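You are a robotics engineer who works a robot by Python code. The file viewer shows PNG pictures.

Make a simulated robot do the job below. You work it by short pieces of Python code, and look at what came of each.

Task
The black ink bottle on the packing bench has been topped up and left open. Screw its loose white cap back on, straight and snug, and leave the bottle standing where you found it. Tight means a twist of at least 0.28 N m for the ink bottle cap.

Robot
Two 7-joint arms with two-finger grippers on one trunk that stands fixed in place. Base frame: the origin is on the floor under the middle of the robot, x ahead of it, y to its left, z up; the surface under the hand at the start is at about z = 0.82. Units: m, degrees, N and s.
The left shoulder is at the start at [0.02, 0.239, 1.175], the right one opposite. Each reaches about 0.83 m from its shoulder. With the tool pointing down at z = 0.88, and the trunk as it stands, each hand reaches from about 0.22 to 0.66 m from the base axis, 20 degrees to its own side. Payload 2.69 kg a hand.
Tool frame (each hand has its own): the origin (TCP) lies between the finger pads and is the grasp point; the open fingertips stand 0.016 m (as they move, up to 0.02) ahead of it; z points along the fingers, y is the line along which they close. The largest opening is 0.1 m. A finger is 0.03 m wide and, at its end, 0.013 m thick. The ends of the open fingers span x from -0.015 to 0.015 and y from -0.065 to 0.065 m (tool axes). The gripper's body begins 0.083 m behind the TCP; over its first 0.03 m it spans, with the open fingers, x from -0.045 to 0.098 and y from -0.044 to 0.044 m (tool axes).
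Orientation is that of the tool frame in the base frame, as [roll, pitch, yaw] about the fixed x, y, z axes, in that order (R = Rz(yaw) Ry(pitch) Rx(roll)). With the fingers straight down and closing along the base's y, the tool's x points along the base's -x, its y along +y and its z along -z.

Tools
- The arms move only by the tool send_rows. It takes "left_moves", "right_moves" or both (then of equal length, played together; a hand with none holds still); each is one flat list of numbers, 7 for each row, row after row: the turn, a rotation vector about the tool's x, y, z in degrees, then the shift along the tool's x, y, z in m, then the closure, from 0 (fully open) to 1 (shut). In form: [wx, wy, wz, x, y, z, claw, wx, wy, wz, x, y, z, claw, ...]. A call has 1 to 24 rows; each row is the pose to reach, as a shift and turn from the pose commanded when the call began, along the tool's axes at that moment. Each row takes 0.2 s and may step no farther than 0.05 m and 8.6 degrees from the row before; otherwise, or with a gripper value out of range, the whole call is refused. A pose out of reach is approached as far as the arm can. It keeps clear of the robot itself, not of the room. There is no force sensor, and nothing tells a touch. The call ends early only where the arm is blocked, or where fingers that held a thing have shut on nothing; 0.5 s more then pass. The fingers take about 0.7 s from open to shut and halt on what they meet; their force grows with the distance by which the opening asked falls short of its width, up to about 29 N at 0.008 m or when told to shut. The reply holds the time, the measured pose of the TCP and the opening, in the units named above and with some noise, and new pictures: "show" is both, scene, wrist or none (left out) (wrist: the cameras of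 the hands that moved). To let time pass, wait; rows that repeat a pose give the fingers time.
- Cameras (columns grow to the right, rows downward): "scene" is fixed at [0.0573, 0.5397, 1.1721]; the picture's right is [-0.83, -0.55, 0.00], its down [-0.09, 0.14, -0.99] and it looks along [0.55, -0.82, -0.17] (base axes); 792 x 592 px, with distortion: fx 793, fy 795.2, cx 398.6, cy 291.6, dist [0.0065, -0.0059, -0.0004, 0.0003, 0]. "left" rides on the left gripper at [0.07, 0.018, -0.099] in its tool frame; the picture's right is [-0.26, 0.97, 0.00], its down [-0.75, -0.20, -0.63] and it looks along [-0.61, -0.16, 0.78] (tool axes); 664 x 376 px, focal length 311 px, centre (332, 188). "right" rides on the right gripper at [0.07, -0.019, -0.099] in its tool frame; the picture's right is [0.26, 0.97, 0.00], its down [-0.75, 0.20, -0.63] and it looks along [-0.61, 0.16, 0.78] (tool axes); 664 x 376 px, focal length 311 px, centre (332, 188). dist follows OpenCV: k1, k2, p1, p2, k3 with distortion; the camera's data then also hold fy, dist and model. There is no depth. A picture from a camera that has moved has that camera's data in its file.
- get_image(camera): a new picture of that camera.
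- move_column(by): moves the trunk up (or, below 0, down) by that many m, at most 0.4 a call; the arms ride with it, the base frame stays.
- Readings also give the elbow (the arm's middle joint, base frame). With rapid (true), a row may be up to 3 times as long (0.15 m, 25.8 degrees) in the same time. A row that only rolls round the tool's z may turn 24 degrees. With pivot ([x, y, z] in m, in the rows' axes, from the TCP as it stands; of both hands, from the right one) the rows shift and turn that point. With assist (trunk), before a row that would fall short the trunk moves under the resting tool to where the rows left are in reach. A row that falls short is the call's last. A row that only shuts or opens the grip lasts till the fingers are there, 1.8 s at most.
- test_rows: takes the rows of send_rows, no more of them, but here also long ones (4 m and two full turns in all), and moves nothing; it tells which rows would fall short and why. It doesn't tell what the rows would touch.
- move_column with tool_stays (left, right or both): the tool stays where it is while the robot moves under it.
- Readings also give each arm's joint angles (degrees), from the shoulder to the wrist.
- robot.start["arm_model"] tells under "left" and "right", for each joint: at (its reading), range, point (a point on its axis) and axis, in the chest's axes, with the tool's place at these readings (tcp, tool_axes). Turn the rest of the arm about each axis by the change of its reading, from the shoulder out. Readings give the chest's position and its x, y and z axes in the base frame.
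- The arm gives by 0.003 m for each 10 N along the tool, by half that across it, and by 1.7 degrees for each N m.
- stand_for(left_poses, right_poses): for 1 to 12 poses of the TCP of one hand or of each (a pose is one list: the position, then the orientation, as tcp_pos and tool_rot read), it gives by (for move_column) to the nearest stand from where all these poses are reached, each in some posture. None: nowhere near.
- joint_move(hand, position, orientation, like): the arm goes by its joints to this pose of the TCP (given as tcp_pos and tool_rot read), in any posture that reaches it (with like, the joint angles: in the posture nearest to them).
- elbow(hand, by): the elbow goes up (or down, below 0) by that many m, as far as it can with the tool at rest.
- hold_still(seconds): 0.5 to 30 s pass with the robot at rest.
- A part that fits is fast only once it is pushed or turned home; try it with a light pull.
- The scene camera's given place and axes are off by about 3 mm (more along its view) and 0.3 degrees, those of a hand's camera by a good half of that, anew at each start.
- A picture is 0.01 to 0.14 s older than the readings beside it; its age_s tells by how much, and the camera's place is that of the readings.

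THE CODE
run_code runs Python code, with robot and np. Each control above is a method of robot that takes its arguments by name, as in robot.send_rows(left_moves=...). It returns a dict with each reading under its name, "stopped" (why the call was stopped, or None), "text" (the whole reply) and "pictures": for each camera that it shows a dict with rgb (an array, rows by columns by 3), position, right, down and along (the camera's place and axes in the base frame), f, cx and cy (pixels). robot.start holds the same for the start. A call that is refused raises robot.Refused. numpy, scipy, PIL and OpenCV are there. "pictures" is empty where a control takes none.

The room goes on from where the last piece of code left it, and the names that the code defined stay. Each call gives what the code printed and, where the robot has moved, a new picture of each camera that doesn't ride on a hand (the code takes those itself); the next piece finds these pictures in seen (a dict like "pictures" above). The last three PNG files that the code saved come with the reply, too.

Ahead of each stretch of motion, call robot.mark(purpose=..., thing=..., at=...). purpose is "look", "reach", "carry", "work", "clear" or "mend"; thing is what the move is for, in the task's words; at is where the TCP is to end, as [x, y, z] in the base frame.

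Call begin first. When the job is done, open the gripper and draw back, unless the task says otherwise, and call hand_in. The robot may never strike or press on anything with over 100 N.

Request:
begin()

```text
The code runs in /workdir/runs/start0.
clock: 0.0
left_tcp_pos: [0.4978, 0.1751, 1.1569]
left_tool_rot: [-180.0, -0.1, -179.9]
left_opening: 0.1001
left_joint angles: [153.2, -2.2, 8.8, 84.4, -2.3, -68.0, 9.7]
left_elbow: [0.1916, 0.2206, 1.4493]
right_tcp_pos: [0.3633, -0.2301, 1.1133]
right_tool_rot: [179.9, -0.9, -179.9]
right_opening: 0.0999
right_joint angles: [171.9, 2.1, 3.0, 121.3, -3.1, -50.7, 4.6]
right_elbow: [0.0958, -0.2483, 1.4909]
trunk travel left (down, up): [-0.402, 0.288]
chest position: [0.0205, -0.0013, 1.1748]
chest axes: [[0.9999, 0.0002, -0.0172], [-0.0002, 1.0, 0.0], [0.0172, 0.0, 0.9999]]
at 0 s; pictures: scene
```

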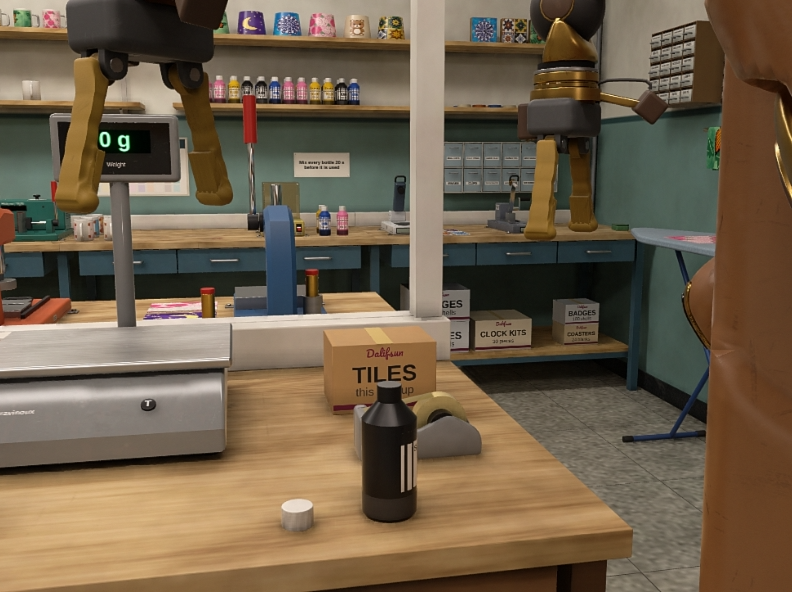

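```python
from PIL import Image
import json
print({k:v for k,v in robot.start.items() if k not in ('pictures','text')})
P={}
for c in ['scene','left','right']:
    r=robot.get_image(camera=c)
    p=r['pictures'][c]; P[c]=p
    print(c,{k:v for k,v in p.items() if k!='rgb'})
    im=Image.fromarray(p['rgb'])
    if c=='scene':
        im=im.crop((250,350,510,560)).resize((1300,1050),Image.LANCZOS)
    else: im=im.resize((1328,752),Image.LANCZOS)
    im.save(c+'.png')
```

```text
{'stopped': None, 'clock': 0.0, 'left_tcp_pos': [0.4978, 0.1751, 1.1569], 'left_tool_rot': [-180.0, -0.1, -179.9], 'left_opening': 0.1001, 'left_joint angles': [153.2, -2.2, 8.8, 84.4, -2.3, -68.0, 9.7], 'left_elbow': [0.1916, 0.2206, 1.4493], 'right_tcp_pos': [0.3633, -0.2301, 1.1133], 'right_tool_rot': [179.9, -0.9, -179.9], 'right_opening': 0.0999, 'right_joint angles': [171.9, 2.1, 3.0, 121.3, -3.1, -50.7, 4.6], 'right_elbow': [0.0958, -0.2483, 1.4909], 'trunk travel left (down, up)': [-0.402, 0.288], 'chest position': [0.0205, -0.0013, 1.1748], 'chest axes': [[0.9999, 0.0002, -0.0172], [-0.0002, 1.0, 0.0], [0.0172, 0.0, 0.9999]], 'arm_model': {'left': {'at': [153.23, -2.25, 8.78, 84.36, -2.31, -67.98, 9.7], 'range': [[-66.0, 170.0], [-23.0, 147.0], [-147.0, 147.0], [2.0, 144.0], [-164.0, 164.0], [-115.0, 115.0], [-172.0, 172.0]], 'point': [[-0.0003, 0.1698, 0.0004], [-0.0003, 0.2388, 0.0004], [0.0418, 0.235, 0.0875], [0.1661, 0.2217, 0.2776], [0.2644, 0.2061, 0.2726], [0.4518, 0.1746, 0.2029], [0.4536, 0.1746, 0.1479]], 'axis': [[0.0, -1.0, 0.0], [-0.9005, 0.0, 0.4349], [-0.4346, 0.0392, -0.8998], [0.1544, 0.9875, -0.0315], [-0.9258, 0.1557, 0.3446], [-0.1682, -0.9857, -0.0063], [-0.0331, -0.0007, 0.9995]], 'slides': [False, False, False, False, False, False, False], 'tcp': [0.4586, 0.1748, -0.002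], 'tool_axes': [[-0.9995, -0.0002, -0.0331], [-0.0002, 1.0, 0.0007], [0.0331, 0.0007, -0.9995]]}, 'right': {'at': [171.89, 2.08, 2.99, 121.26, -3.15, -50.68, 4.64], 'range': [[-66.0, 170.0], [-23.0, 147.0], [-147.0, 147.0], [2.0, 144.0], [-164.0, 164.0], [-115.0, 115.0], [-172.0, 172.0]], 'point': [[-0.0003, -0.1698, 0.0004], [-0.0003, -0.2388, 0.0004], [0.0117, -0.2423, 0.0963], [0.069, -0.249, 0.3165], [0.1619, -0.2431, 0.2808], [0.3204, -0.2302, 0.1556], [0.3214, -0.2302, 0.1006]], 'axis': [[0.0, -1.0, 0.0], [0.9923, 0.0, -0.124], [0.1239, -0.0364, 0.9916], [-0.0472, 0.998, 0.0425], [0.783, 0.0634, -0.6188], [0.0812, -0.9967, 0.0007], [0.019, 0.0009, -0.9998]], 'slides': [False, False, False, False, False, False, False], 'tcp': [0.3242, -0.2301, -0.0494], 'tool_axes': [[-0.9998, -0.0003, -0.019], [-0.0003, 1.0, 0.0009], [0.019, 0.0009, -0.9998]]}}}
scene {'position': array([0.0573, 0.5397, 1.1721]), 'right': array([-0.8322, -0.5544,  0.    ]), 'down': array([-0.0916,  0.1376, -0.9862]), 'along': array([ 0.5468, -0.8208, -0.1653]), 'f': 793.0, 'cx': 398.6, 'cy': 291.6, 'fy': 795.2, 'dist': array([ 0.0065, -0.0059, -0.0004,  0.0003,  0.    ]), 'model': 'radial', 'age_s': 0.124}
left {'position': array([0.4292, 0.1931, 1.2551]), 'right': array([0.2572, 0.9664, 0.0011]), 'down': array([ 0.7519, -0.2008,  0.628 ]), 'along': array([ 0.6071, -0.1607, -0.7782]), 'f': 310.8, 'cx': 332.0, 'cy': 188.0, 'age_s': 0.024}
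right {'position': array([ 0.2938, -0.2488,  1.2126]), 'right': array([-0.2582,  0.966 ,  0.0047]), 'down': array([0.7612, 0.2006, 0.6167]), 'along': array([ 0.5948,  0.1628, -0.7872]), 'f': 310.8, 'cx': 332.0, 'cy': 188.0, 'age_s': 0.052}
at 0 s; pictures: scene.png, left.png, right.png
```

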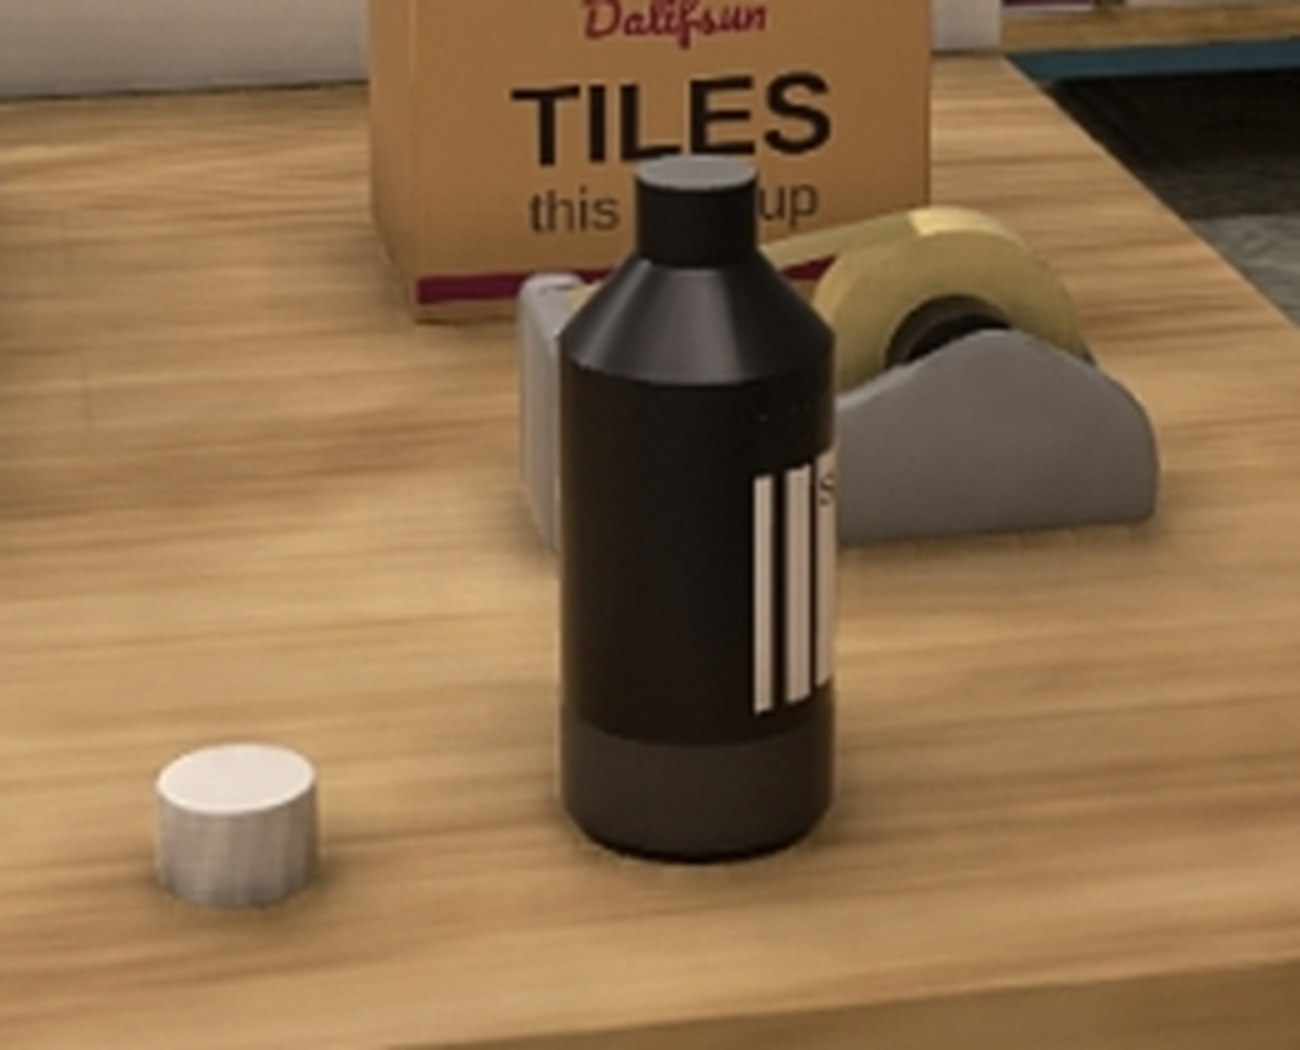

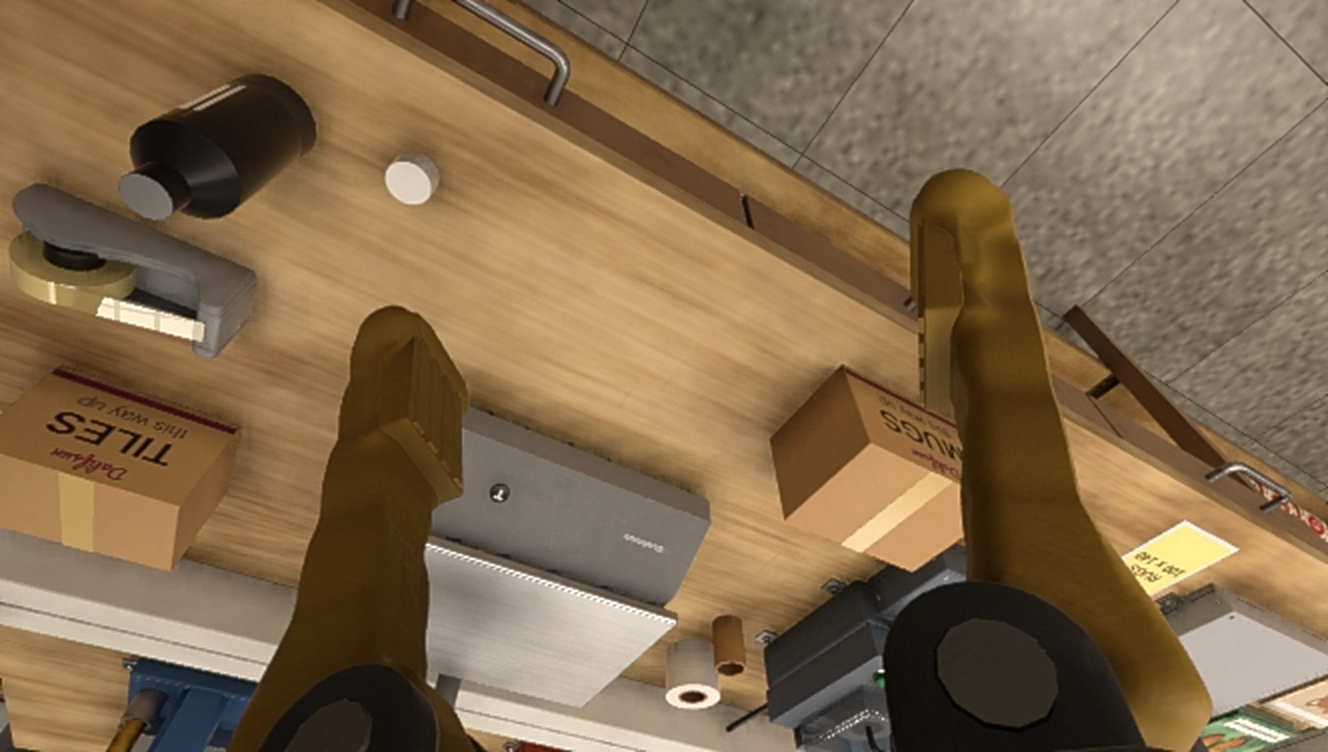

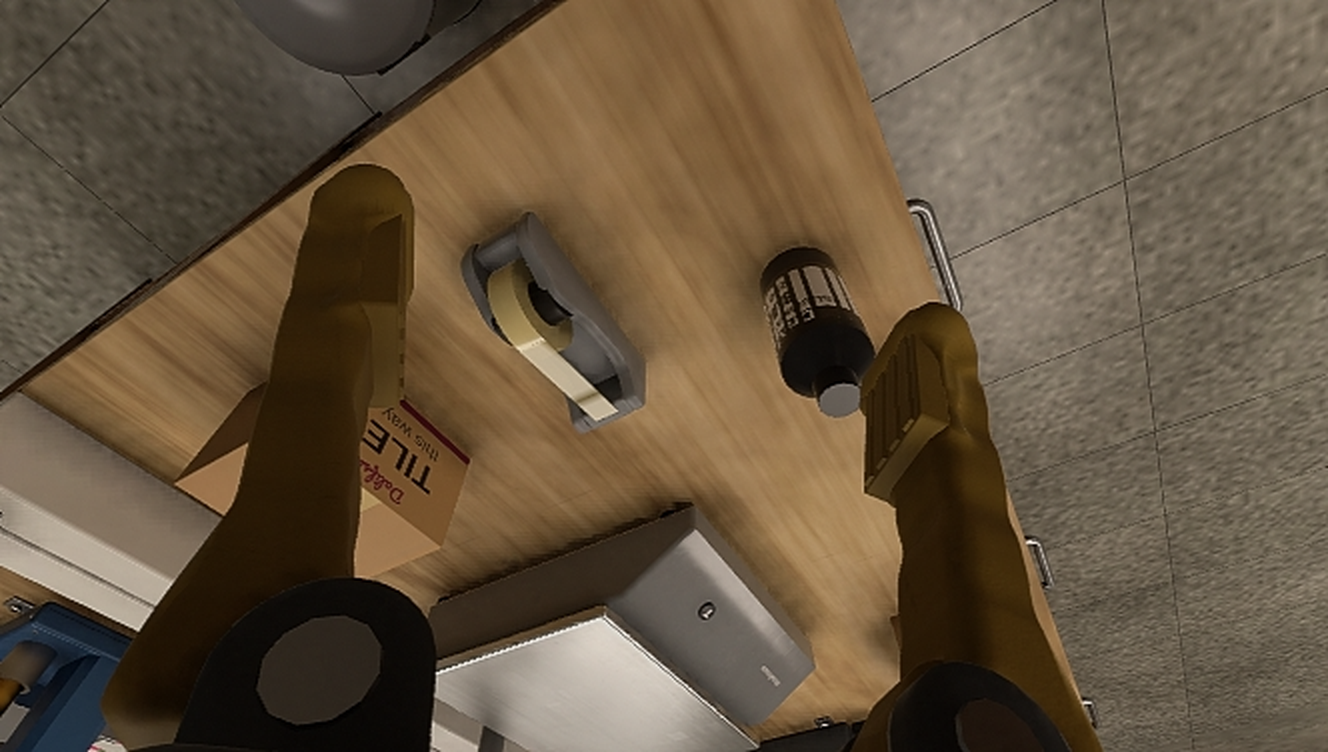

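```python
import cv2
from scipy.spatial.transform import Rotation as Rot
def ray(p,u,v):
    x=(u-p['cx'])/p['f']; y=(v-p['cy'])/p.get('fy',p['f'])
    if 'dist' in p:
        K=np.array([[p['f'],0,p['cx']],[0,p['fy'],p['cy']],[0,0,1]])
        x,y=cv2.undistortPoints(np.array([[[u,v]]],float),K,np.array(p['dist']))[0,0]
    d=p['along']+x*p['right']+y*p['down']
    return np.array(p['position']),d/np.linalg.norm(d)
def proj(p,X):
    X=np.atleast_2d(X)-p['position']
    z=X@p['along']; x=X@p['right']/z; y=X@p['down']/z
    if 'dist' in p:
        k1,k2,p1,p2,k3=p['dist']; r2=x*x+y*y; s=1+k1*r2+k2*r2*r2
        x,y=x*s+2*p1*x*y+p2*(r2+2*x*x), y*s+p1*(r2+2*y*y)+2*p2*x*y
    return np.c_[p['cx']+p['f']*x,p['cy']+p.get('fy',p['f'])*y]
def tri(rs):
    A=sum(np.eye(3)-np.outer(d,d) for o,d in rs); b=sum((np.eye(3)-np.outer(d,d))@o for o,d in rs)
    X=np.linalg.solve(A,b)
    return X,[np.linalg.norm(np.cross(X-o,d)) for o,d in rs]
def onz(r,z):
    o,d=r; return o+d*(z-o[2])/d[2]
S=lambda u,v: ray(P['scene'],250+u/5,350+v/5)
L=lambda u,v: ray(P['left'],u/2,v/2)
Rr=lambda u,v: ray(P['right'],u/2,v/2)
print('top',tri([S(696,172),L(146,196),Rr(840,400)]))
print(tri([S(696,172),L(146,196)]),tri([L(146,196),Rr(840,400)]))
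print('cap',tri([S(236,778),L(409,182)]))
for n,r in [('bottle base front',S(698,862)),('cap base front',S(238,908)),('disp',S(1155,520)),('disp',S(555,555)),('dispR',Rr(530,212)),('dispR',Rr(645,365)),('dispR',Rr(462,262)),('corner',ray(P['scene'],632,529)),('edge',ray(P['scene'],0,572)),('edge',ray(P['scene'],452,362)),('scale',ray(P['scene'],226,455)),('scaleR',Rr(692,503)),('scaleR',Rr(815,665))]:
    print(n,onz(r,0.82))
```

```text
top (array([ 0.48643298, -0.09390292,  0.94946552]), [np.float64(0.0036023626038868923), np.float64(0.0021286440597286745), np.float64(0.002074683917459374)])
(array([ 0.48572624, -0.09040514,  0.95236112]), [np.float64(0.002426040081756876), np.float64(0.0024260400817571175)]) (array([ 0.48454705, -0.09545074,  0.94940638]), [np.float64(0.00035940266400041356), np.float64(0.00035940266400024323)])
cap (array([ 0.5451623 , -0.0170903 ,  0.83713177]), [np.float64(0.0023426690796905184), np.float64(0.0023426690796903757)])
bottle base front [ 0.47037581 -0.06434966  0.82      ]
cap base front [5.32814795e-01 6.51474155e-04 8.20000000e-01]
disp [ 0.48139021 -0.27677241  0.82      ]
disp [ 0.58889553 -0.17802729  0.82      ]
dispR [ 0.47943544 -0.28941277  0.82      ]
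dispR [ 0.58359201 -0.18499938  0.82      ]
dispR [ 0.52849244 -0.33060364  0.82      ]
corner [ 0.26785601 -0.18265406  0.82      ]
edge [0.6975161  0.20062862 0.82      ]
edge [ 0.73004995 -0.63942148  0.82      ]
scale [ 0.73587445 -0.1032599   0.82      ]
scaleR [ 0.73255163 -0.10191512  0.82      ]
scaleR [0.99039739 0.13703087 0.82      ]
at 0 s; pictures: none, as the robot has not moved
```

```python
def avg(c,n=6):
    ps=[robot.get_image(camera=c) for i in range(n)]
    p=dict(ps[-1]['pictures'][c])
    p['rgb']=np.mean([q['pictures'][c]['rgb'].astype(float) for q in ps],0)
    for k in ['position','right','down','along']:
        p[k]=np.mean([q['pictures'][c][k] for q in ps],0)
    return p,ps
def crop(p,box,s,name,pts=None,gamma=1.0):
    a=(255*(np.clip(p['rgb'],0,255)/255.)**gamma).astype(np.uint8)
    im=Image.fromarray(a).crop(box).resize(((box[2]-box[0])*s,(box[3]-box[1])*s),Image.BICUBIC)
    if pts is not None:
        from PIL import ImageDraw
        d=ImageDraw.Draw(im)
        for u,v in pts:
            x=(u-box[0])*s;y=(v-box[1])*s
            d.ellipse((x-1.5,y-1.5,x+1.5,y+1.5),fill=(0,255,0))
    im.save(name)
A0={}
for c in ['scene','left','right']:
    A0[c],ps=avg(c)
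    print([q['pictures'][c]['position'] for q in ps])
print(ps[-1]['text'])
print(ps[-1].keys())
crop(A0['scene'],(40,0,260,230),5,'a.png',gamma=0.7)
crop(A0['scene'],(490,0,690,250),5,'b.png',gamma=0.7)
crop(A0['left'],(40,20,260,270),5,'c.png',gamma=0.7)
```

```text
[array([0.0573, 0.5397, 1.1721]), array([0.0573, 0.5397, 1.1721]), array([0.0573, 0.5397, 1.1721]), array([0.0573, 0.5397, 1.1721]), array([0.0573, 0.5397, 1.1721]), array([0.0573, 0.5397, 1.1721])]
[array([0.4292, 0.1931, 1.2551]), array([0.4292, 0.1931, 1.2551]), array([0.4292, 0.1931, 1.2551]), array([0.4292, 0.1931, 1.2551]), array([0.4292, 0.1931, 1.2551]), array([0.4292, 0.1931, 1.2551])]
[array([ 0.2938, -0.2488,  1.2126]), array([ 0.2938, -0.2488,  1.2126]), array([ 0.2938, -0.2488,  1.2126]), array([ 0.2938, -0.2488,  1.2126]), array([ 0.2938, -0.2488,  1.2126]), array([ 0.2938, -0.2488,  1.2126])]
taken
dict_keys(['stopped', 'text', 'taken', 'pictures'])
at 0 s; pictures: a.png, b.png, c.png
```

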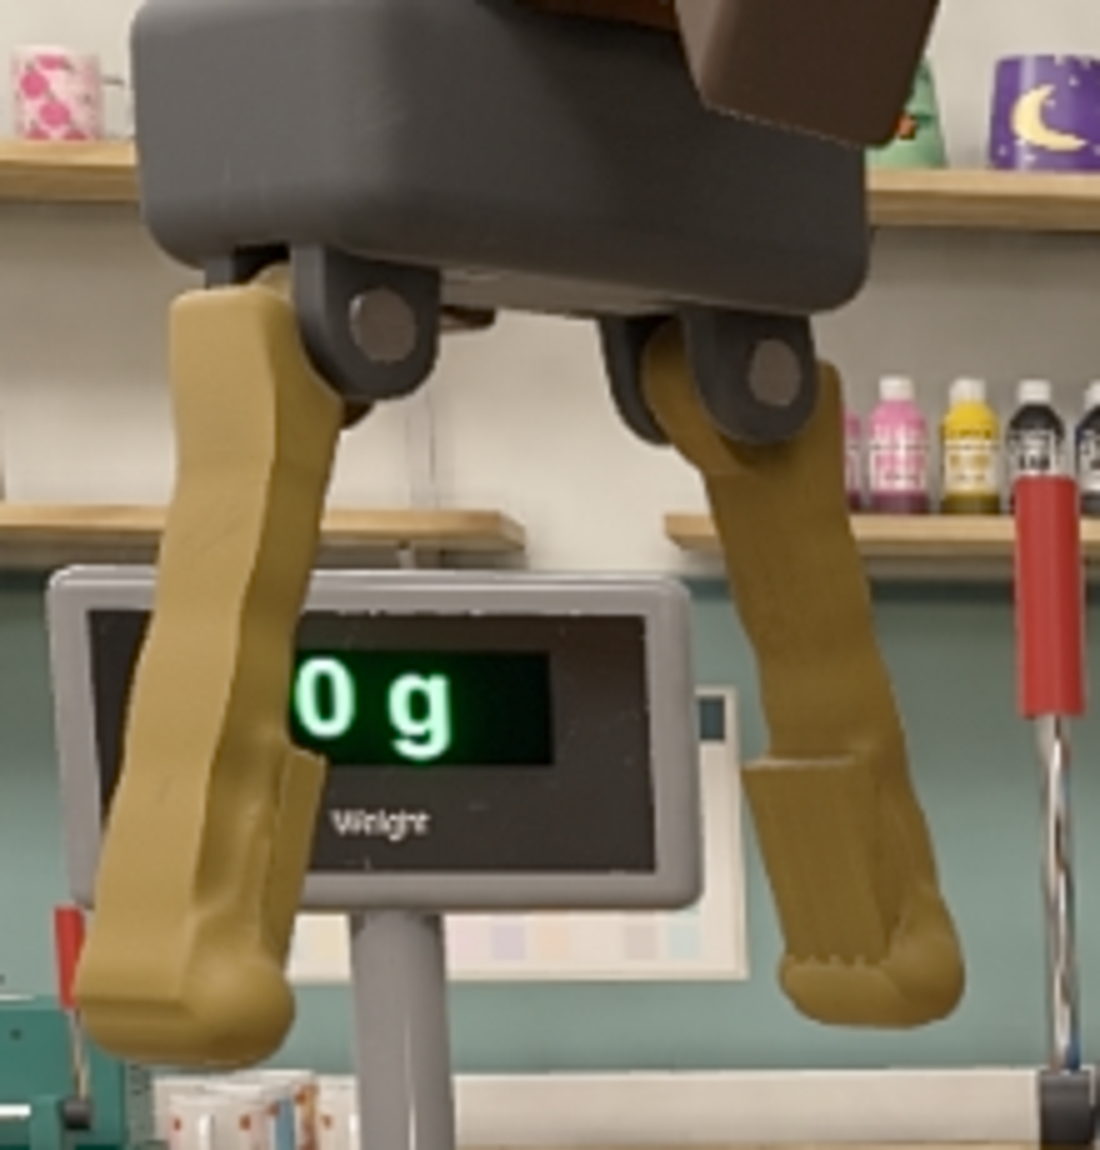

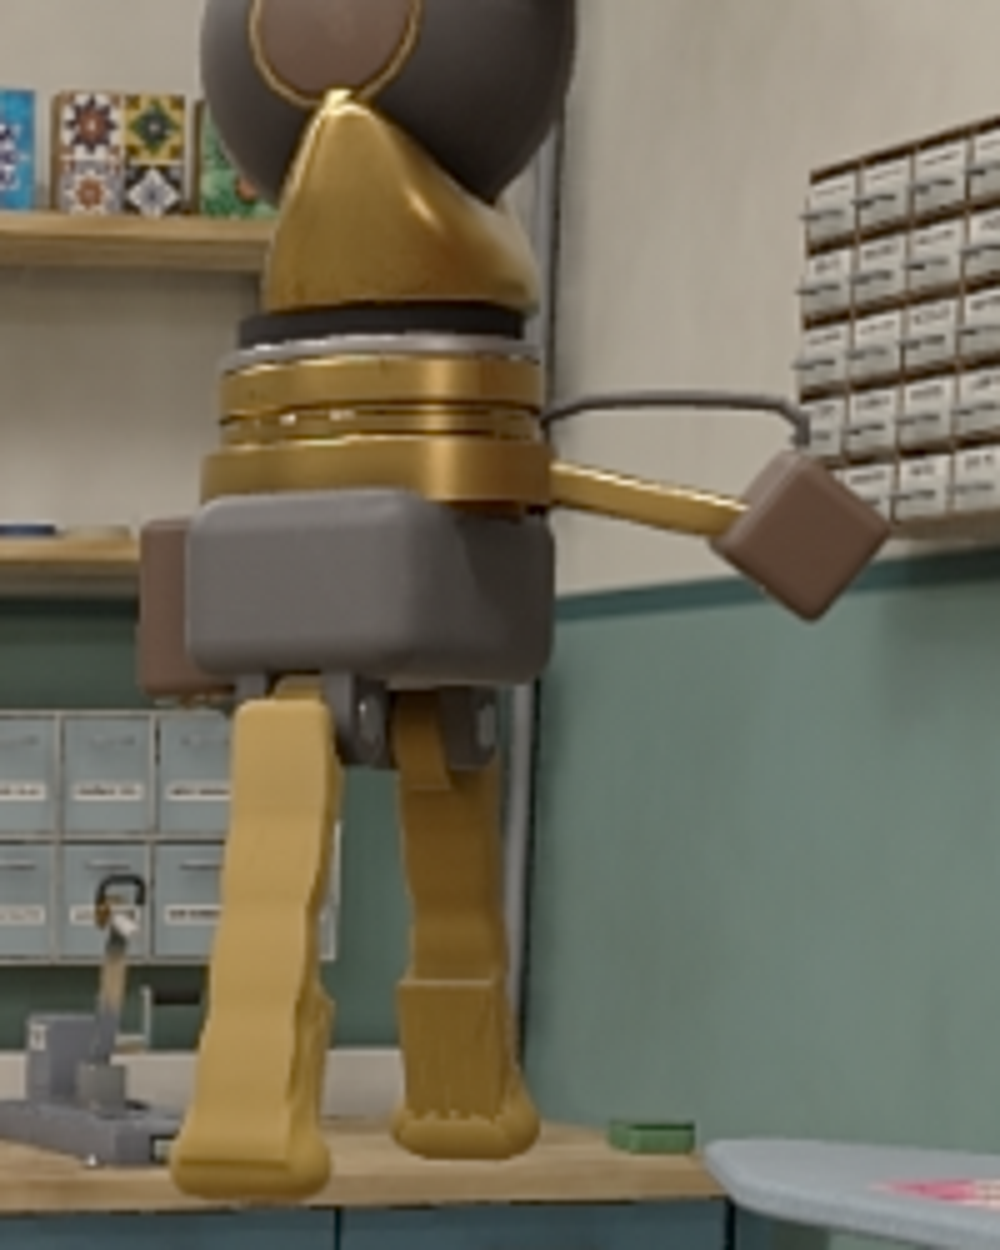

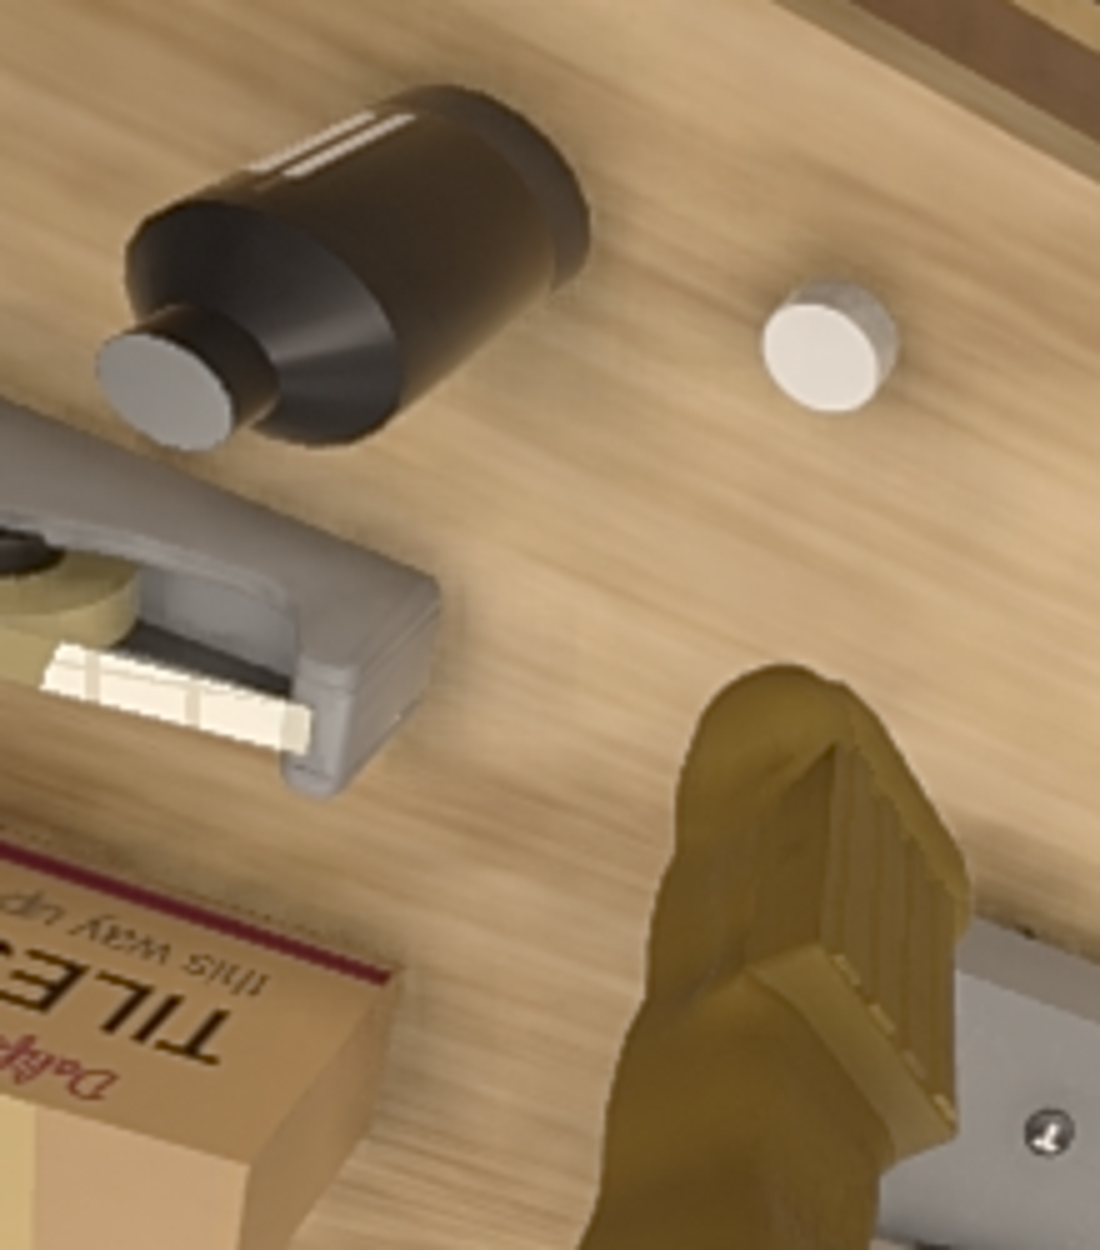

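```python
from scipy.ndimage import map_coordinates
from scipy.optimize import least_squares
def Rof(rpy): return Rot.from_euler('xyz',rpy,degrees=True).as_matrix()
st=robot.start
RL0=Rof(st['left_tool_rot']); pL0=np.array(st['left_tcp_pos'])
RR0=Rof(st['right_tool_rot']); pR0=np.array(st['right_tcp_pos'])
for (u,v,x) in [(820,945,.0095),(838,745,.0095),(958,1130,-.0095)]:
    o,d=ray(A0['left'],40+u/5,20+v/5); o=RL0.T@(o-pL0); d=RL0.T@d
    print(o+d*(x-o[0])/d[0])
def circ(c,r,ang):
    return np.array(c)+r*np.c_[np.cos(ang),np.sin(ang),0*ang]
def samp(p,uv):
    return np.stack([map_coordinates(p['rgb'][...,k].astype(float),[uv[...,1]-.5,uv[...,0]-.5],order=3,mode='nearest') for k in range(3)],-1)
def edges(p,uv,n,w=2.0):
    t=np.arange(-w,w+.01,.1)
    I=samp(p,uv[:,None,:]+t[None,:,None]*n[:,None,:])
    g=np.linalg.norm(np.gradient(I,axis=1),axis=2)
    k=g.argmax(1)
    return uv+t[k][:,None]*n,(k>0)&(k<len(t)-1),g.max(1)*10
def fitc(p,c,r,ang=None,w=2.0,it=3):
    if ang is None: ang=np.linspace(0,2*np.pi,60,endpoint=False)
    c=np.array(c,float)
    for i in range(it):
        uv=proj(p,circ(c,r,ang)); t=proj(p,circ(c,r,ang+.01))-uv
        n=np.c_[t[:,1],-t[:,0]]; n/=np.linalg.norm(n,axis=1)[:,None]
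        e,ok,g=edges(p,uv,n,w)
        f=lambda x: (((proj(p,circ([x[0],x[1],c[2]],x[2],ang))-e)*n).sum(1))[ok]
        s=least_squares(f,[c[0],c[1],r],loss='soft_l1',f_scale=.2,x_scale=.001)
        c[:2]=s.x[:2]; r=s.x[2]
    return c,r,np.std(s.fun),e[ok]
obs={}
for nm,cam,r0,z,rad in [('neck','scene',S(696,172),.9495,.012),('neck','left',L(146,196),.9495,.012),('neck','right',Rr(840,400),.9495,.012),('cap','scene',S(236,778),.838,.0155),('cap','left',L(409,182),.838,.0155)]:
    c,r,sd,e=fitc(A0[cam],onz(r0,z),rad)
    obs[nm,cam]=proj(A0[cam],c)[0]
    print(nm,cam,c.round(4),round(r,5),sd,obs[nm,cam])
# overlays
ang=np.linspace(0,2*np.pi,50)
b=np.array([.4846,-.0954])
pts=np.vstack([circ([*b,.82],.0275,ang),circ([*b,.913],.0275,ang),circ([*b,.9495],.012,ang),circ([*b,.9335],.012,ang)])
crop(A0['left'],(40,20,240,130),6,'a.png',proj(A0['left'],pts),.6)
crop(A0['right'],(360,110,460,220),8,'b.png',proj(A0['right'],pts),.6)
crop(A0['scene'],(270,370,440,540),6,'c.png',proj(A0['scene'],pts),.6)

def down(a):  # tool x at azimuth a
    a=np.radians(a); x=np.array([np.cos(a),np.sin(a),0]); z=np.array([0,0,-1.]); return np.c_[x,np.cross(z,x),z]
def side(yaw,tilt):
    y_,t=np.radians([yaw,tilt]); z=np.array([np.cos(y_)*np.cos(t),np.sin(y_)*np.cos(t),-np.sin(t)]); y=np.array([-np.sin(y_),np.cos(y_),0]); return np.c_[np.cross(y,z),y,z]
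def row(p0,R0,p,R,c): return [*np.degrees(Rot.from_matrix(R0.T@R).as_rotvec()),*(R0.T@(np.array(p)-p0)),c]
RG=side(25,30); pg=np.array([*b,.885])
print(robot.test_rows(right_moves=row(pR0,RR0,pg-.08*RG[:,2],RG,0)+row(pR0,RR0,pg,RG,0)))
print(robot.test_rows(left_moves=row(pL0,RL0,[.544,-.019,.90],down(305),0)+row(pL0,RL0,[.544,-.019,.842],down(305),0)+row(pL0,RL0,[.544,-.019,.99],down(305),0)+row(pL0,RL0,[*b,.96],down(305),0)))
```

```text
[ 0.0095     -0.0433694  -0.01921107]
[ 0.0095     -0.05111051  0.00733874]
[-0.0095     -0.04209881 -0.02035725]
neck scene [ 0.4911 -0.0944  0.9495] 0.01223 0.45851008204557486 [389.13248356 384.20707116]
neck left [ 0.4853 -0.0962  0.9495] 0.01242 0.2371867147971894 [72.80328568 98.54368132]
neck right [ 0.4847 -0.095   0.9495] 0.01226 0.4923770867965062 [420.1465288  200.47890639]
cap scene [ 0.5448 -0.0132  0.838 ] 0.01521 0.1437481669008412 [297.19303299 505.63495592]
cap left [ 0.5444 -0.0195  0.838 ] 0.01531 0.1449093277563366 [204.15613064  91.81799492]
{'stopped': None, 'text': 'every row is in reach', 'every row is in reach': '', 'pictures': {}}
{'stopped': None, 'text': 'left hand would fall short: row 4 (row 4: joint 6, 7 at its end (1 is at the shoulder); short by 0.036 m and 0.0 degrees; another posture of the arm reaches the last pose; with assist the robot looks for a place from which the rows are in reach)', 'left hand would fall short': 'row 4 (row 4: joint 6, 7 at its end (1 is at the shoulder); short by 0.036 m and 0.0 degrees; another posture of the arm reaches the last pose; with assist the robot looks for a place from which the rows are in reach)', 'pictures': {}}
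at 0 s; pictures: scene, a.png, b.png, c.png
```

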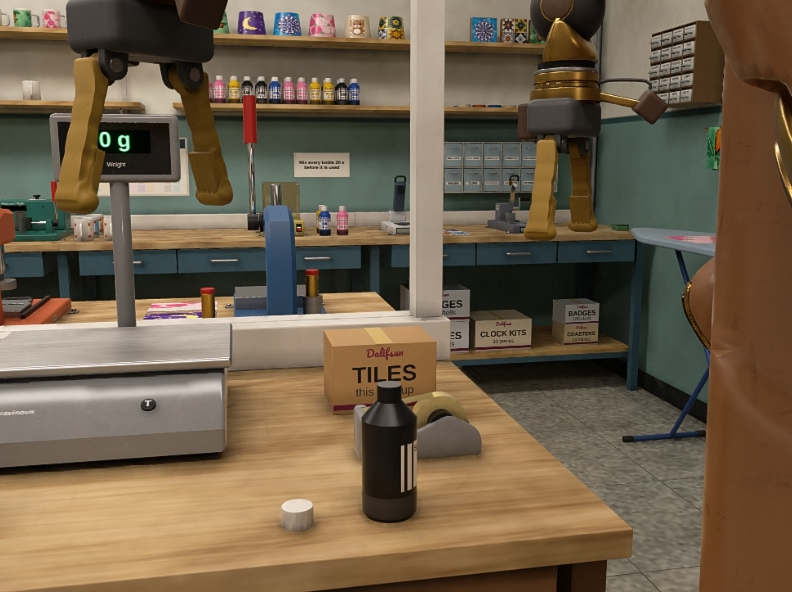

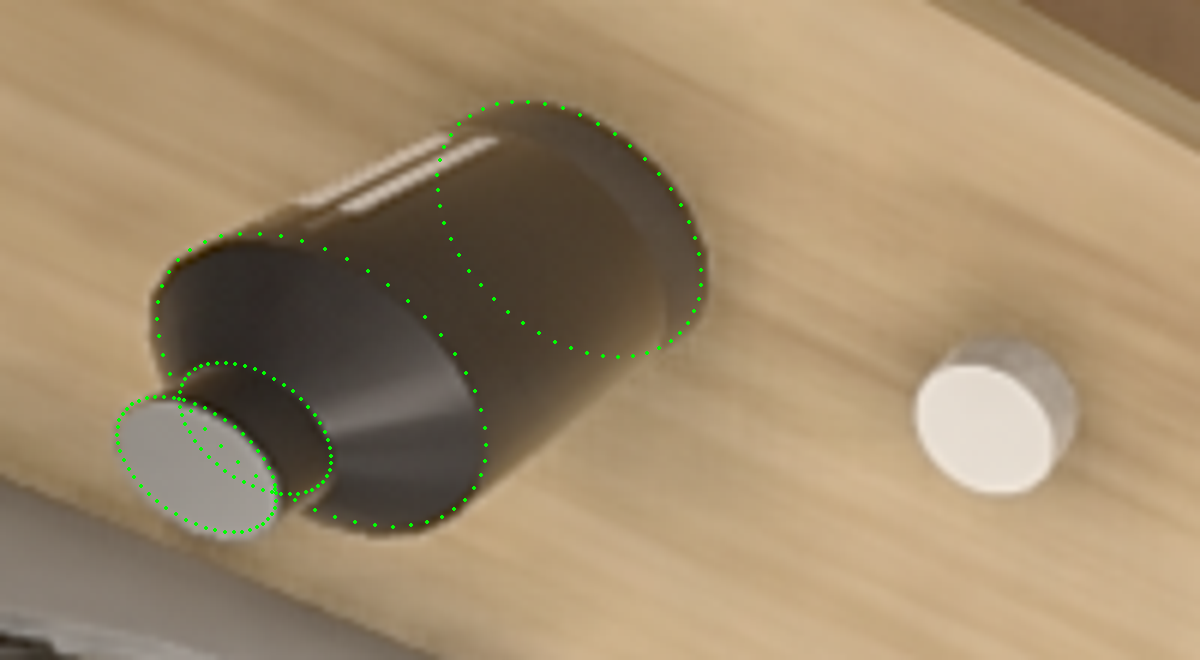

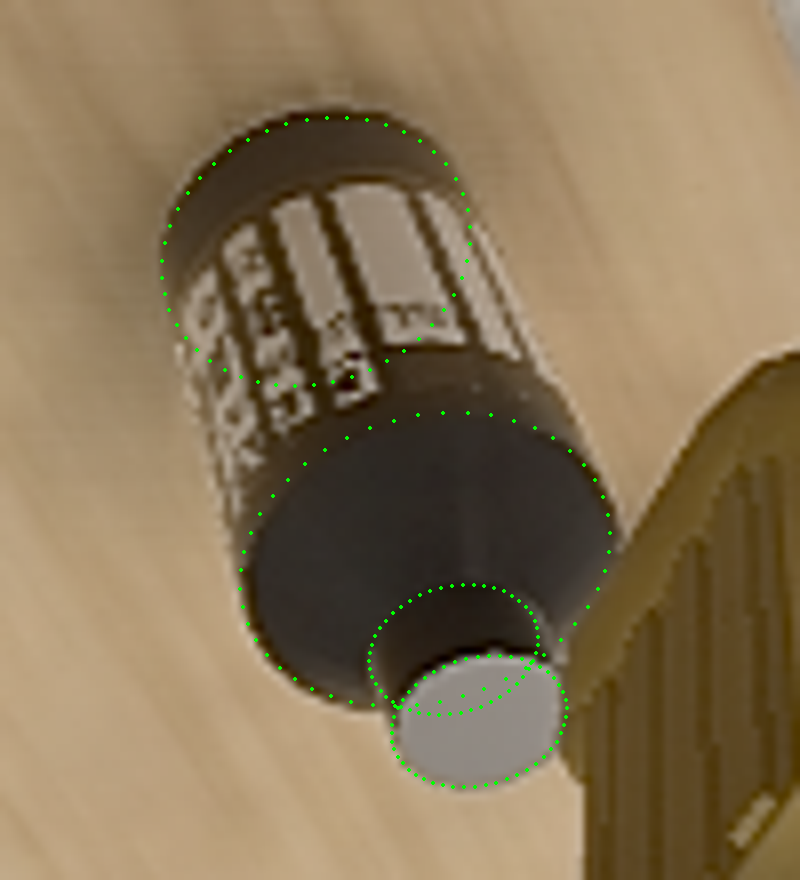

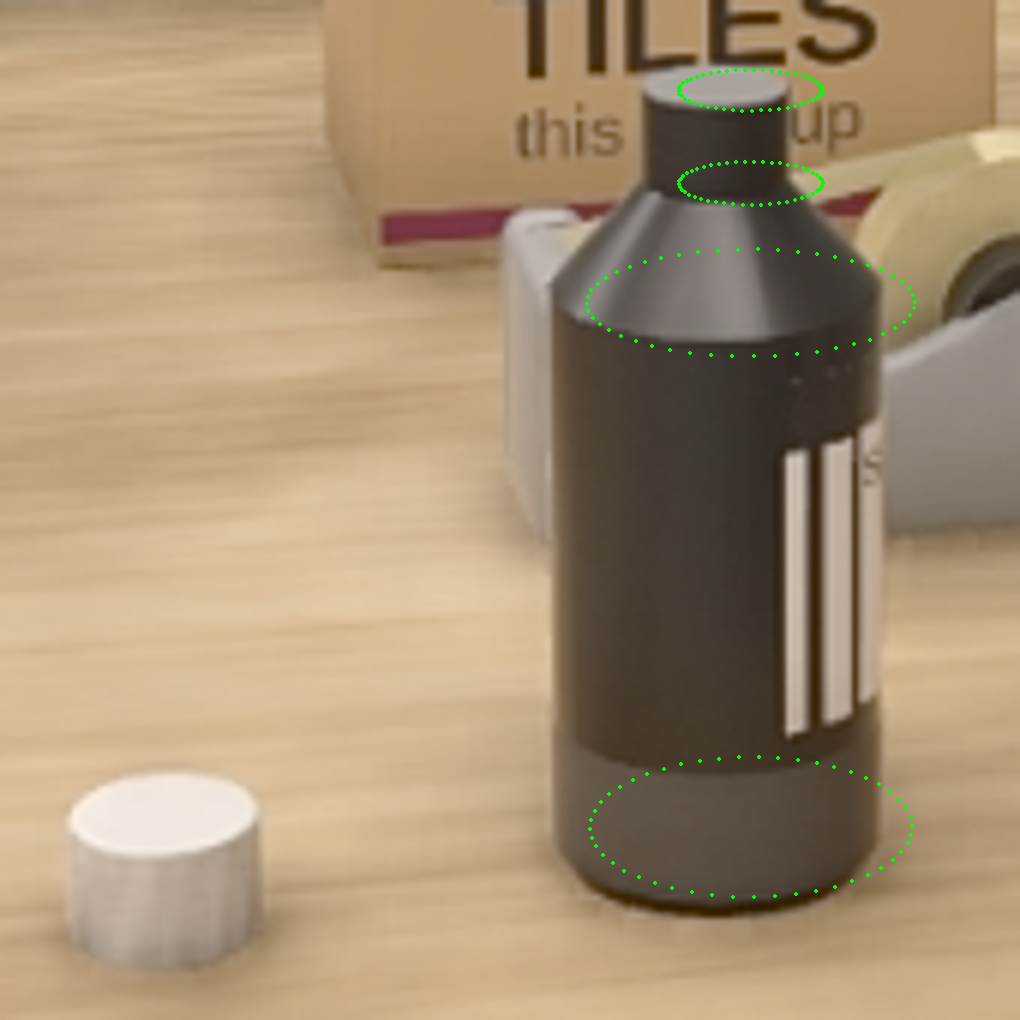

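```python
AM=st['arm_model']; chest=np.array(st['chest position']); CA=np.array(st['chest axes']).T
def fk(h,q,chest=chest,CA=CA):
    m=AM[h]; R=np.eye(3); t=np.zeros(3); pts=[]
    for i in range(7):
        a=np.array(m['axis'][i]); a/=np.linalg.norm(a); p=np.array(m['point'][i])
        pts.append(chest+CA@(R@p+t))
        Ri=Rot.from_rotvec(a*np.radians(q[i]-m['at'][i])).as_matrix()
        t=t+R@(p-Ri@p); R=R@Ri
    return chest+CA@(R@np.array(m['tcp'])+t),CA@R@np.array(m['tool_axes']).T,np.array(pts)
print(fk('left',st['left_joint angles'])[:2])
print(fk('right',st['right_joint angles'])[:2])
for a in [305,290,270,240,180]:
    W=[[.544,-.019,.90],[.544,-.019,.838],[.544,-.019,.93],[.525,-.045,.985],[*b,.985],[*b,.955]]
    rows=sum([row(pL0,RL0,w,down(a),0) for w in W],[])
    for k in range(1,12): rows+=row(pL0,RL0,W[-1],down(a-30*k),0)
    print(a,robot.test_rows(left_moves=rows)['text'])
```

```text
(array([0.4787108 , 0.17362234, 1.16452143]), array([[-9.99993407e-01, -5.09140318e-04,  1.43075198e-02],
       [-5.35534974e-04,  1.00000013e+00, -2.22429390e-04],
       [-1.43072537e-02, -2.26905780e-04, -9.99993727e-01]]))
(array([ 0.34353171, -0.23114708,  1.11971665]), array([[-1.00002780e+00, -7.83773084e-04,  8.82504032e-04],
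       [-7.99189897e-04,  9.99998375e-01,  1.88622323e-03],
       [-8.83739808e-04,  1.88773929e-03, -1.00002669e+00]]))
305 left hand would fall short: row 5, 6, 7, 17 (row 5: the arm would meet the robot's body; short by 0.054 m and 0.0 degrees; another posture of the arm reaches the last pose; with assist the robot looks for a place from which the rows are in reach)
290 left hand would fall short: row 16, 17 (row 16: the arm would meet the robot's body; short by 0.0 m and 51.0 degrees; another posture of the arm reaches the last pose; with assist the robot looks for a place from which the rows are in reach)
270 left hand would fall short: row 15, 16, 17 (row 15: the arm would meet the robot's body; short by 0.0 m and 62.0 degrees; another posture of the arm reaches the last pose; with assist the robot looks for a place from which the rows are in reach)
240 left hand would fall short: row 14, 15, 16 (row 14: the arm would meet the robot's body; short by 0.0 m and 62.0 degrees; another posture of the arm reaches the last pose; with assist the robot looks for a place from which the rows are in reach)
180 left hand would fall short: row 12, 13, 14 (row 12: the arm would meet the robot's body; short by 0.0 m and 62.0 degrees; another posture of the arm reaches the last pose; with assist the robot looks for a place from which the rows are in reach)
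at 0 s; pictures: scene
```

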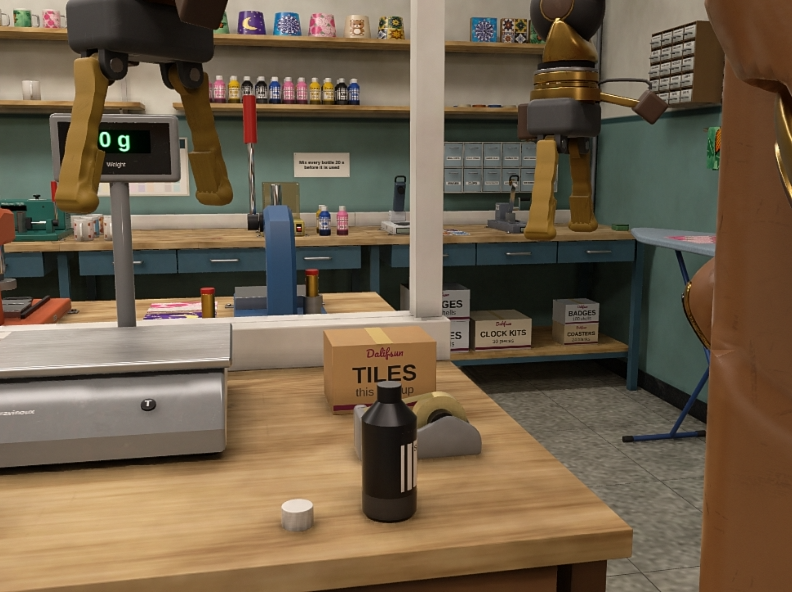

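```python
from scipy.spatial.transform import Slerp
def ease(n,r=.25):
    t=(np.arange(n)+.5)/n; v=np.minimum(1,np.minimum(t,1-t)/r); return np.cumsum(v)/v.sum()
def bez(Ps,s):
    Ps=np.array(Ps,float); T=np.linspace(0,1,400); Q=np.repeat(Ps[None],400,0)
    while Q.shape[1]>1: Q=Q[:,:-1]*(1-T)[:,None,None]+Q[:,1:]*T[:,None,None]
    Q=Q[:,0]; l=np.r_[0,np.cumsum(np.linalg.norm(np.diff(Q,axis=0),axis=1))]; l/=l[-1]
    return np.c_[[np.interp(s,l,Q[:,k]) for k in range(3)]].T
def sl(R0,R1,s): return Slerp([0,1],Rot.from_matrix([R0,R1]))(np.clip(s,0,1)).as_matrix()
b=np.array([.4850,-.0955]); capxy=np.array([.545,-.0205])
N=20; s=ease(N)
pg=np.array([*b,.882]); RG=side(25,30)
PR=bez([pR0,pg-.17*RG[:,2]+[0,0,.03],pg-.10*RG[:,2],pg],s); RRs=sl(RR0,RG,np.r_[ease(14),np.ones(N-14)])
pre=np.array([*capxy,.885])
PL=bez([pL0,[.535,.02,1.09],[*capxy,1.0],pre],s); RLs=sl(RL0,down(290),np.r_[ease(17,.2),np.ones(N-17)])
rowsR=sum([row(pR0,RR0,p,R,0) for p,R in zip(PR,RRs)],[])
rowsL=sum([row(pL0,RL0,p,R,.4*k) for p,R,k in zip(PL,RLs,s)],[])
def box(x,y,z): return np.array(np.meshgrid(np.linspace(*x,6),np.linspace(*y,6),np.linspace(*z,8))).reshape(3,-1).T
def hand(o): return np.vstack([box((-.015,.015),(o/2-.008,o/2+.015),(-.08,.02)),box((-.015,.015),(-o/2-.015,-o/2+.008),(-.08,.02)),box((-.045,.098),(-.044,.044),(-.125,-.083))])
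for nm,Ps,Rs,o in [('R',PR,RRs,.1),('L',PL,RLs,.06)]:
    out=[]
    for p,R in zip(Ps,Rs):
        X=p+hand(o)@R.T; rr=np.interp(X[:,2],[.915,.934],[.028,.0125])
        d=np.hypot(np.maximum(np.linalg.norm(X[:,:2]-b,axis=1)-rr,0),np.maximum(X[:,2]-.95,0))
        out.append((round(float(d.min()),3),round(float(X[:,2].min()),3)))
    print(nm,out)
print(robot.test_rows(left_moves=rowsL,right_moves=rowsR)['text'])
a=290
W=[pre,[*capxy,.84],[*capxy,.93],[.525,-.045,.985],[*b,.985],[*b,.955]]
rl=sum([row(pL0,RL0,w,down(a),.7) for w in W],[])
for k in range(1,12):
    r_=row(pL0,RL0,W[-1],down(a),.7); r_[:3]=[0,0,-110+30*k]; rl+=r_
print(robot.test_rows(left_moves=rl,right_moves=row(pR0,RR0,pg,RG,.45)*17)['text'])
```

```text
R [(0.182, 1.091), (0.178, 1.085), (0.172, 1.074), (0.163, 1.06), (0.151, 1.042), (0.138, 1.023), (0.126, 1.005), (0.112, 0.987), (0.098, 0.971), (0.085, 0.955), (0.073, 0.937), (0.061, 0.914), (0.048, 0.894), (0.03, 0.879), (0.018, 0.867), (0.014, 0.856), (0.014, 0.848), (0.014, 0.843), (0.014, 0.84), (0.014, 0.839)]
L [(0.281, 1.136), (0.274, 1.133), (0.262, 1.128), (0.246, 1.121), (0.228, 1.111), (0.208, 1.098), (0.189, 1.085), (0.172, 1.07), (0.156, 1.053), (0.138, 1.035), (0.115, 1.015), (0.091, 0.994), (0.068, 0.972), (0.052, 0.949), (0.037, 0.925), (0.025, 0.904), (0.023, 0.887), (0.023, 0.875), (0.023, 0.867), (0.023, 0.865)]
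right hand would fall short: row 8, 9, 10, 11, 12, 13 (row 8: joint 4 at its end (1 is at the shoulder); short by 0.017 m and 5.0 degrees; another posture of the arm reaches the last pose; with assist the robot looks for a place from which the rows are in reach)
every row is in reach
at 0 s; pictures: scene
```

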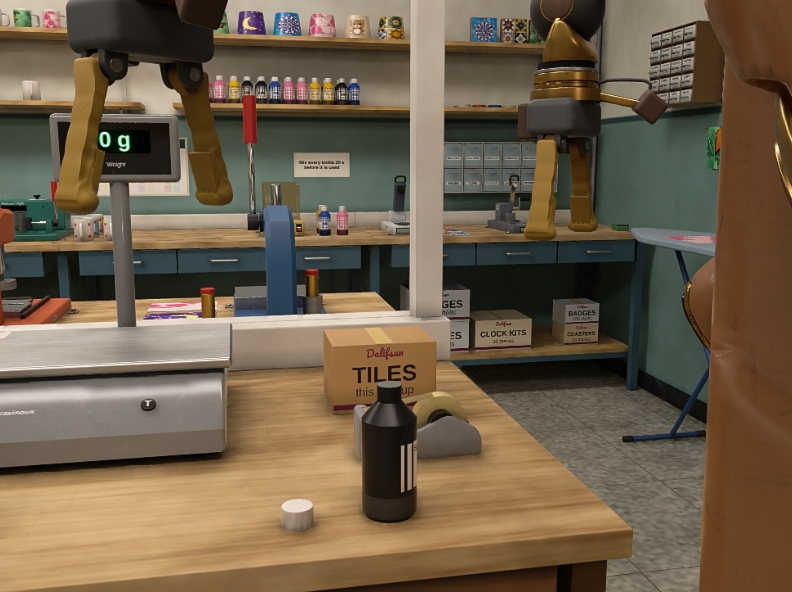

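```python
PR=bez([pR0,[.40,-.16,1.0],pg-.07*RG[:,2]+[0,0,.01],pg],s); RRs=sl(RR0,RG,s)
rowsR=sum([row(pR0,RR0,p,R,0) for p,R in zip(PR,RRs)],[])
out=[]
for p,R in zip(PR,RRs):
    X=p+hand(.1)@R.T; rr=np.interp(X[:,2],[.915,.934],[.028,.0125])
    d=np.hypot(np.maximum(np.linalg.norm(X[:,:2]-b,axis=1)-rr,0),np.maximum(X[:,2]-.95,0))
    out.append((round(float(d.min()),3),round(float(X[:,2].min()),3)))
print(out)
print(robot.test_rows(left_moves=rowsL,right_moves=rowsR)['text'])
```

```text
[(0.182, 1.091), (0.177, 1.086), (0.168, 1.077), (0.156, 1.064), (0.141, 1.048), (0.125, 1.031), (0.109, 1.013), (0.094, 0.996), (0.078, 0.979), (0.063, 0.963), (0.049, 0.947), (0.038, 0.931), (0.031, 0.916), (0.021, 0.902), (0.01, 0.888), (0.012, 0.872), (0.013, 0.857), (0.014, 0.847), (0.014, 0.841), (0.014, 0.839)]
every row is in reach
at 0 s; pictures: scene
```

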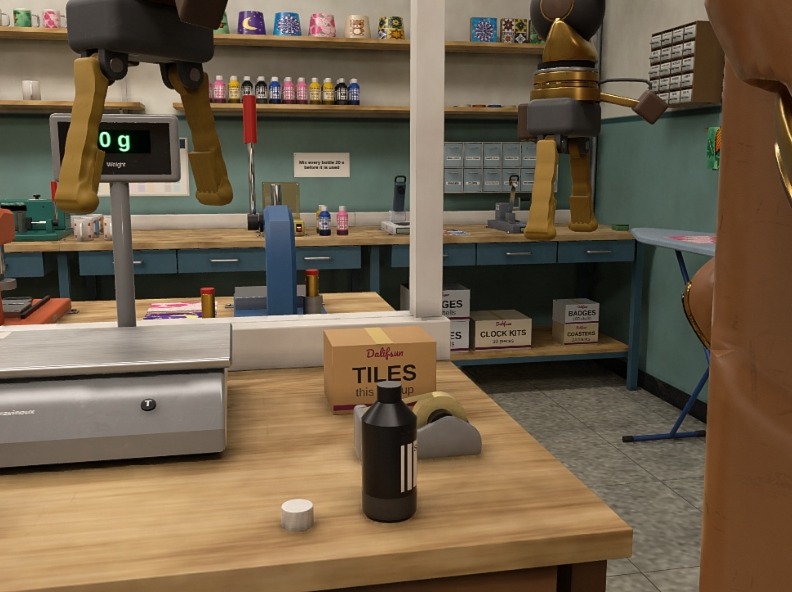

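```python
pre_r=pg-.055*RG[:,2]
PR=bez([pR0,[.405,-.16,1.0],pre_r-.025*RG[:,2]+[0,0,.01],pre_r],s); RRs=sl(RR0,RG,s)
rowsR=sum([row(pR0,RR0,p,R,0) for p,R in zip(PR,RRs)],[])
t=robot.test_rows(left_moves=rowsL,right_moves=rowsR)['text']; print(t)
if t.startswith('every'):
    robot.mark(purpose='reach',thing='white cap (left hand) and black ink bottle (right hand)',at=[float(v) for v in pre])
    r1=robot.send_rows(left_moves=[float(v) for v in rowsL],right_moves=[float(v) for v in rowsR])
    print(r1['text'])
    cmd={'left':[PL[-1],RLs[-1]],'right':[PR[-1],RRs[-1]]}
    A1={c:avg(c,3)[0] for c in ['scene','left','right']}
    crop(A1['left'],(0,0,664,376),2,'a.png'); crop(A1['right'],(0,0,664,376),2,'b.png',gamma=.7)
```

```text
every row is in reach
clock: 5.2
left_tcp_pos: [0.5444, -0.02, 0.8857]
left_tool_rot: [-179.8, 0.3, -70.2]
left_opening: 0.0606
left_joint angles: [110.1, -19.4, 21.6, 57.0, -18.4, -53.1, 146.3]
left_elbow: [0.3108, 0.1206, 1.251]
right_tcp_pos: [0.4408, -0.1162, 0.9101]
right_tool_rot: [-179.7, 60.0, -154.9]
right_opening: 0.0999
right_joint angles: [120.4, -4.9, 8.2, 135.2, -12.2, 74.1, -9.3]
right_elbow: [0.3124, -0.2066, 1.3103]
left joints allow a turn about the tool's z of: [330.0, 0.0]
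right joints allow a turn about the tool's z of: [320.0, -20.0]
trunk travel left (down, up): [-0.402, 0.288]
chest position: [0.0204, -0.0013, 1.1746]
chest axes: [[0.9999, 0.0002, -0.0173], [-0.0002, 1.0, 0.0], [0.0173, 0.0, 0.9999]]
at 5 s; pictures: scene, a.png, b.png
```

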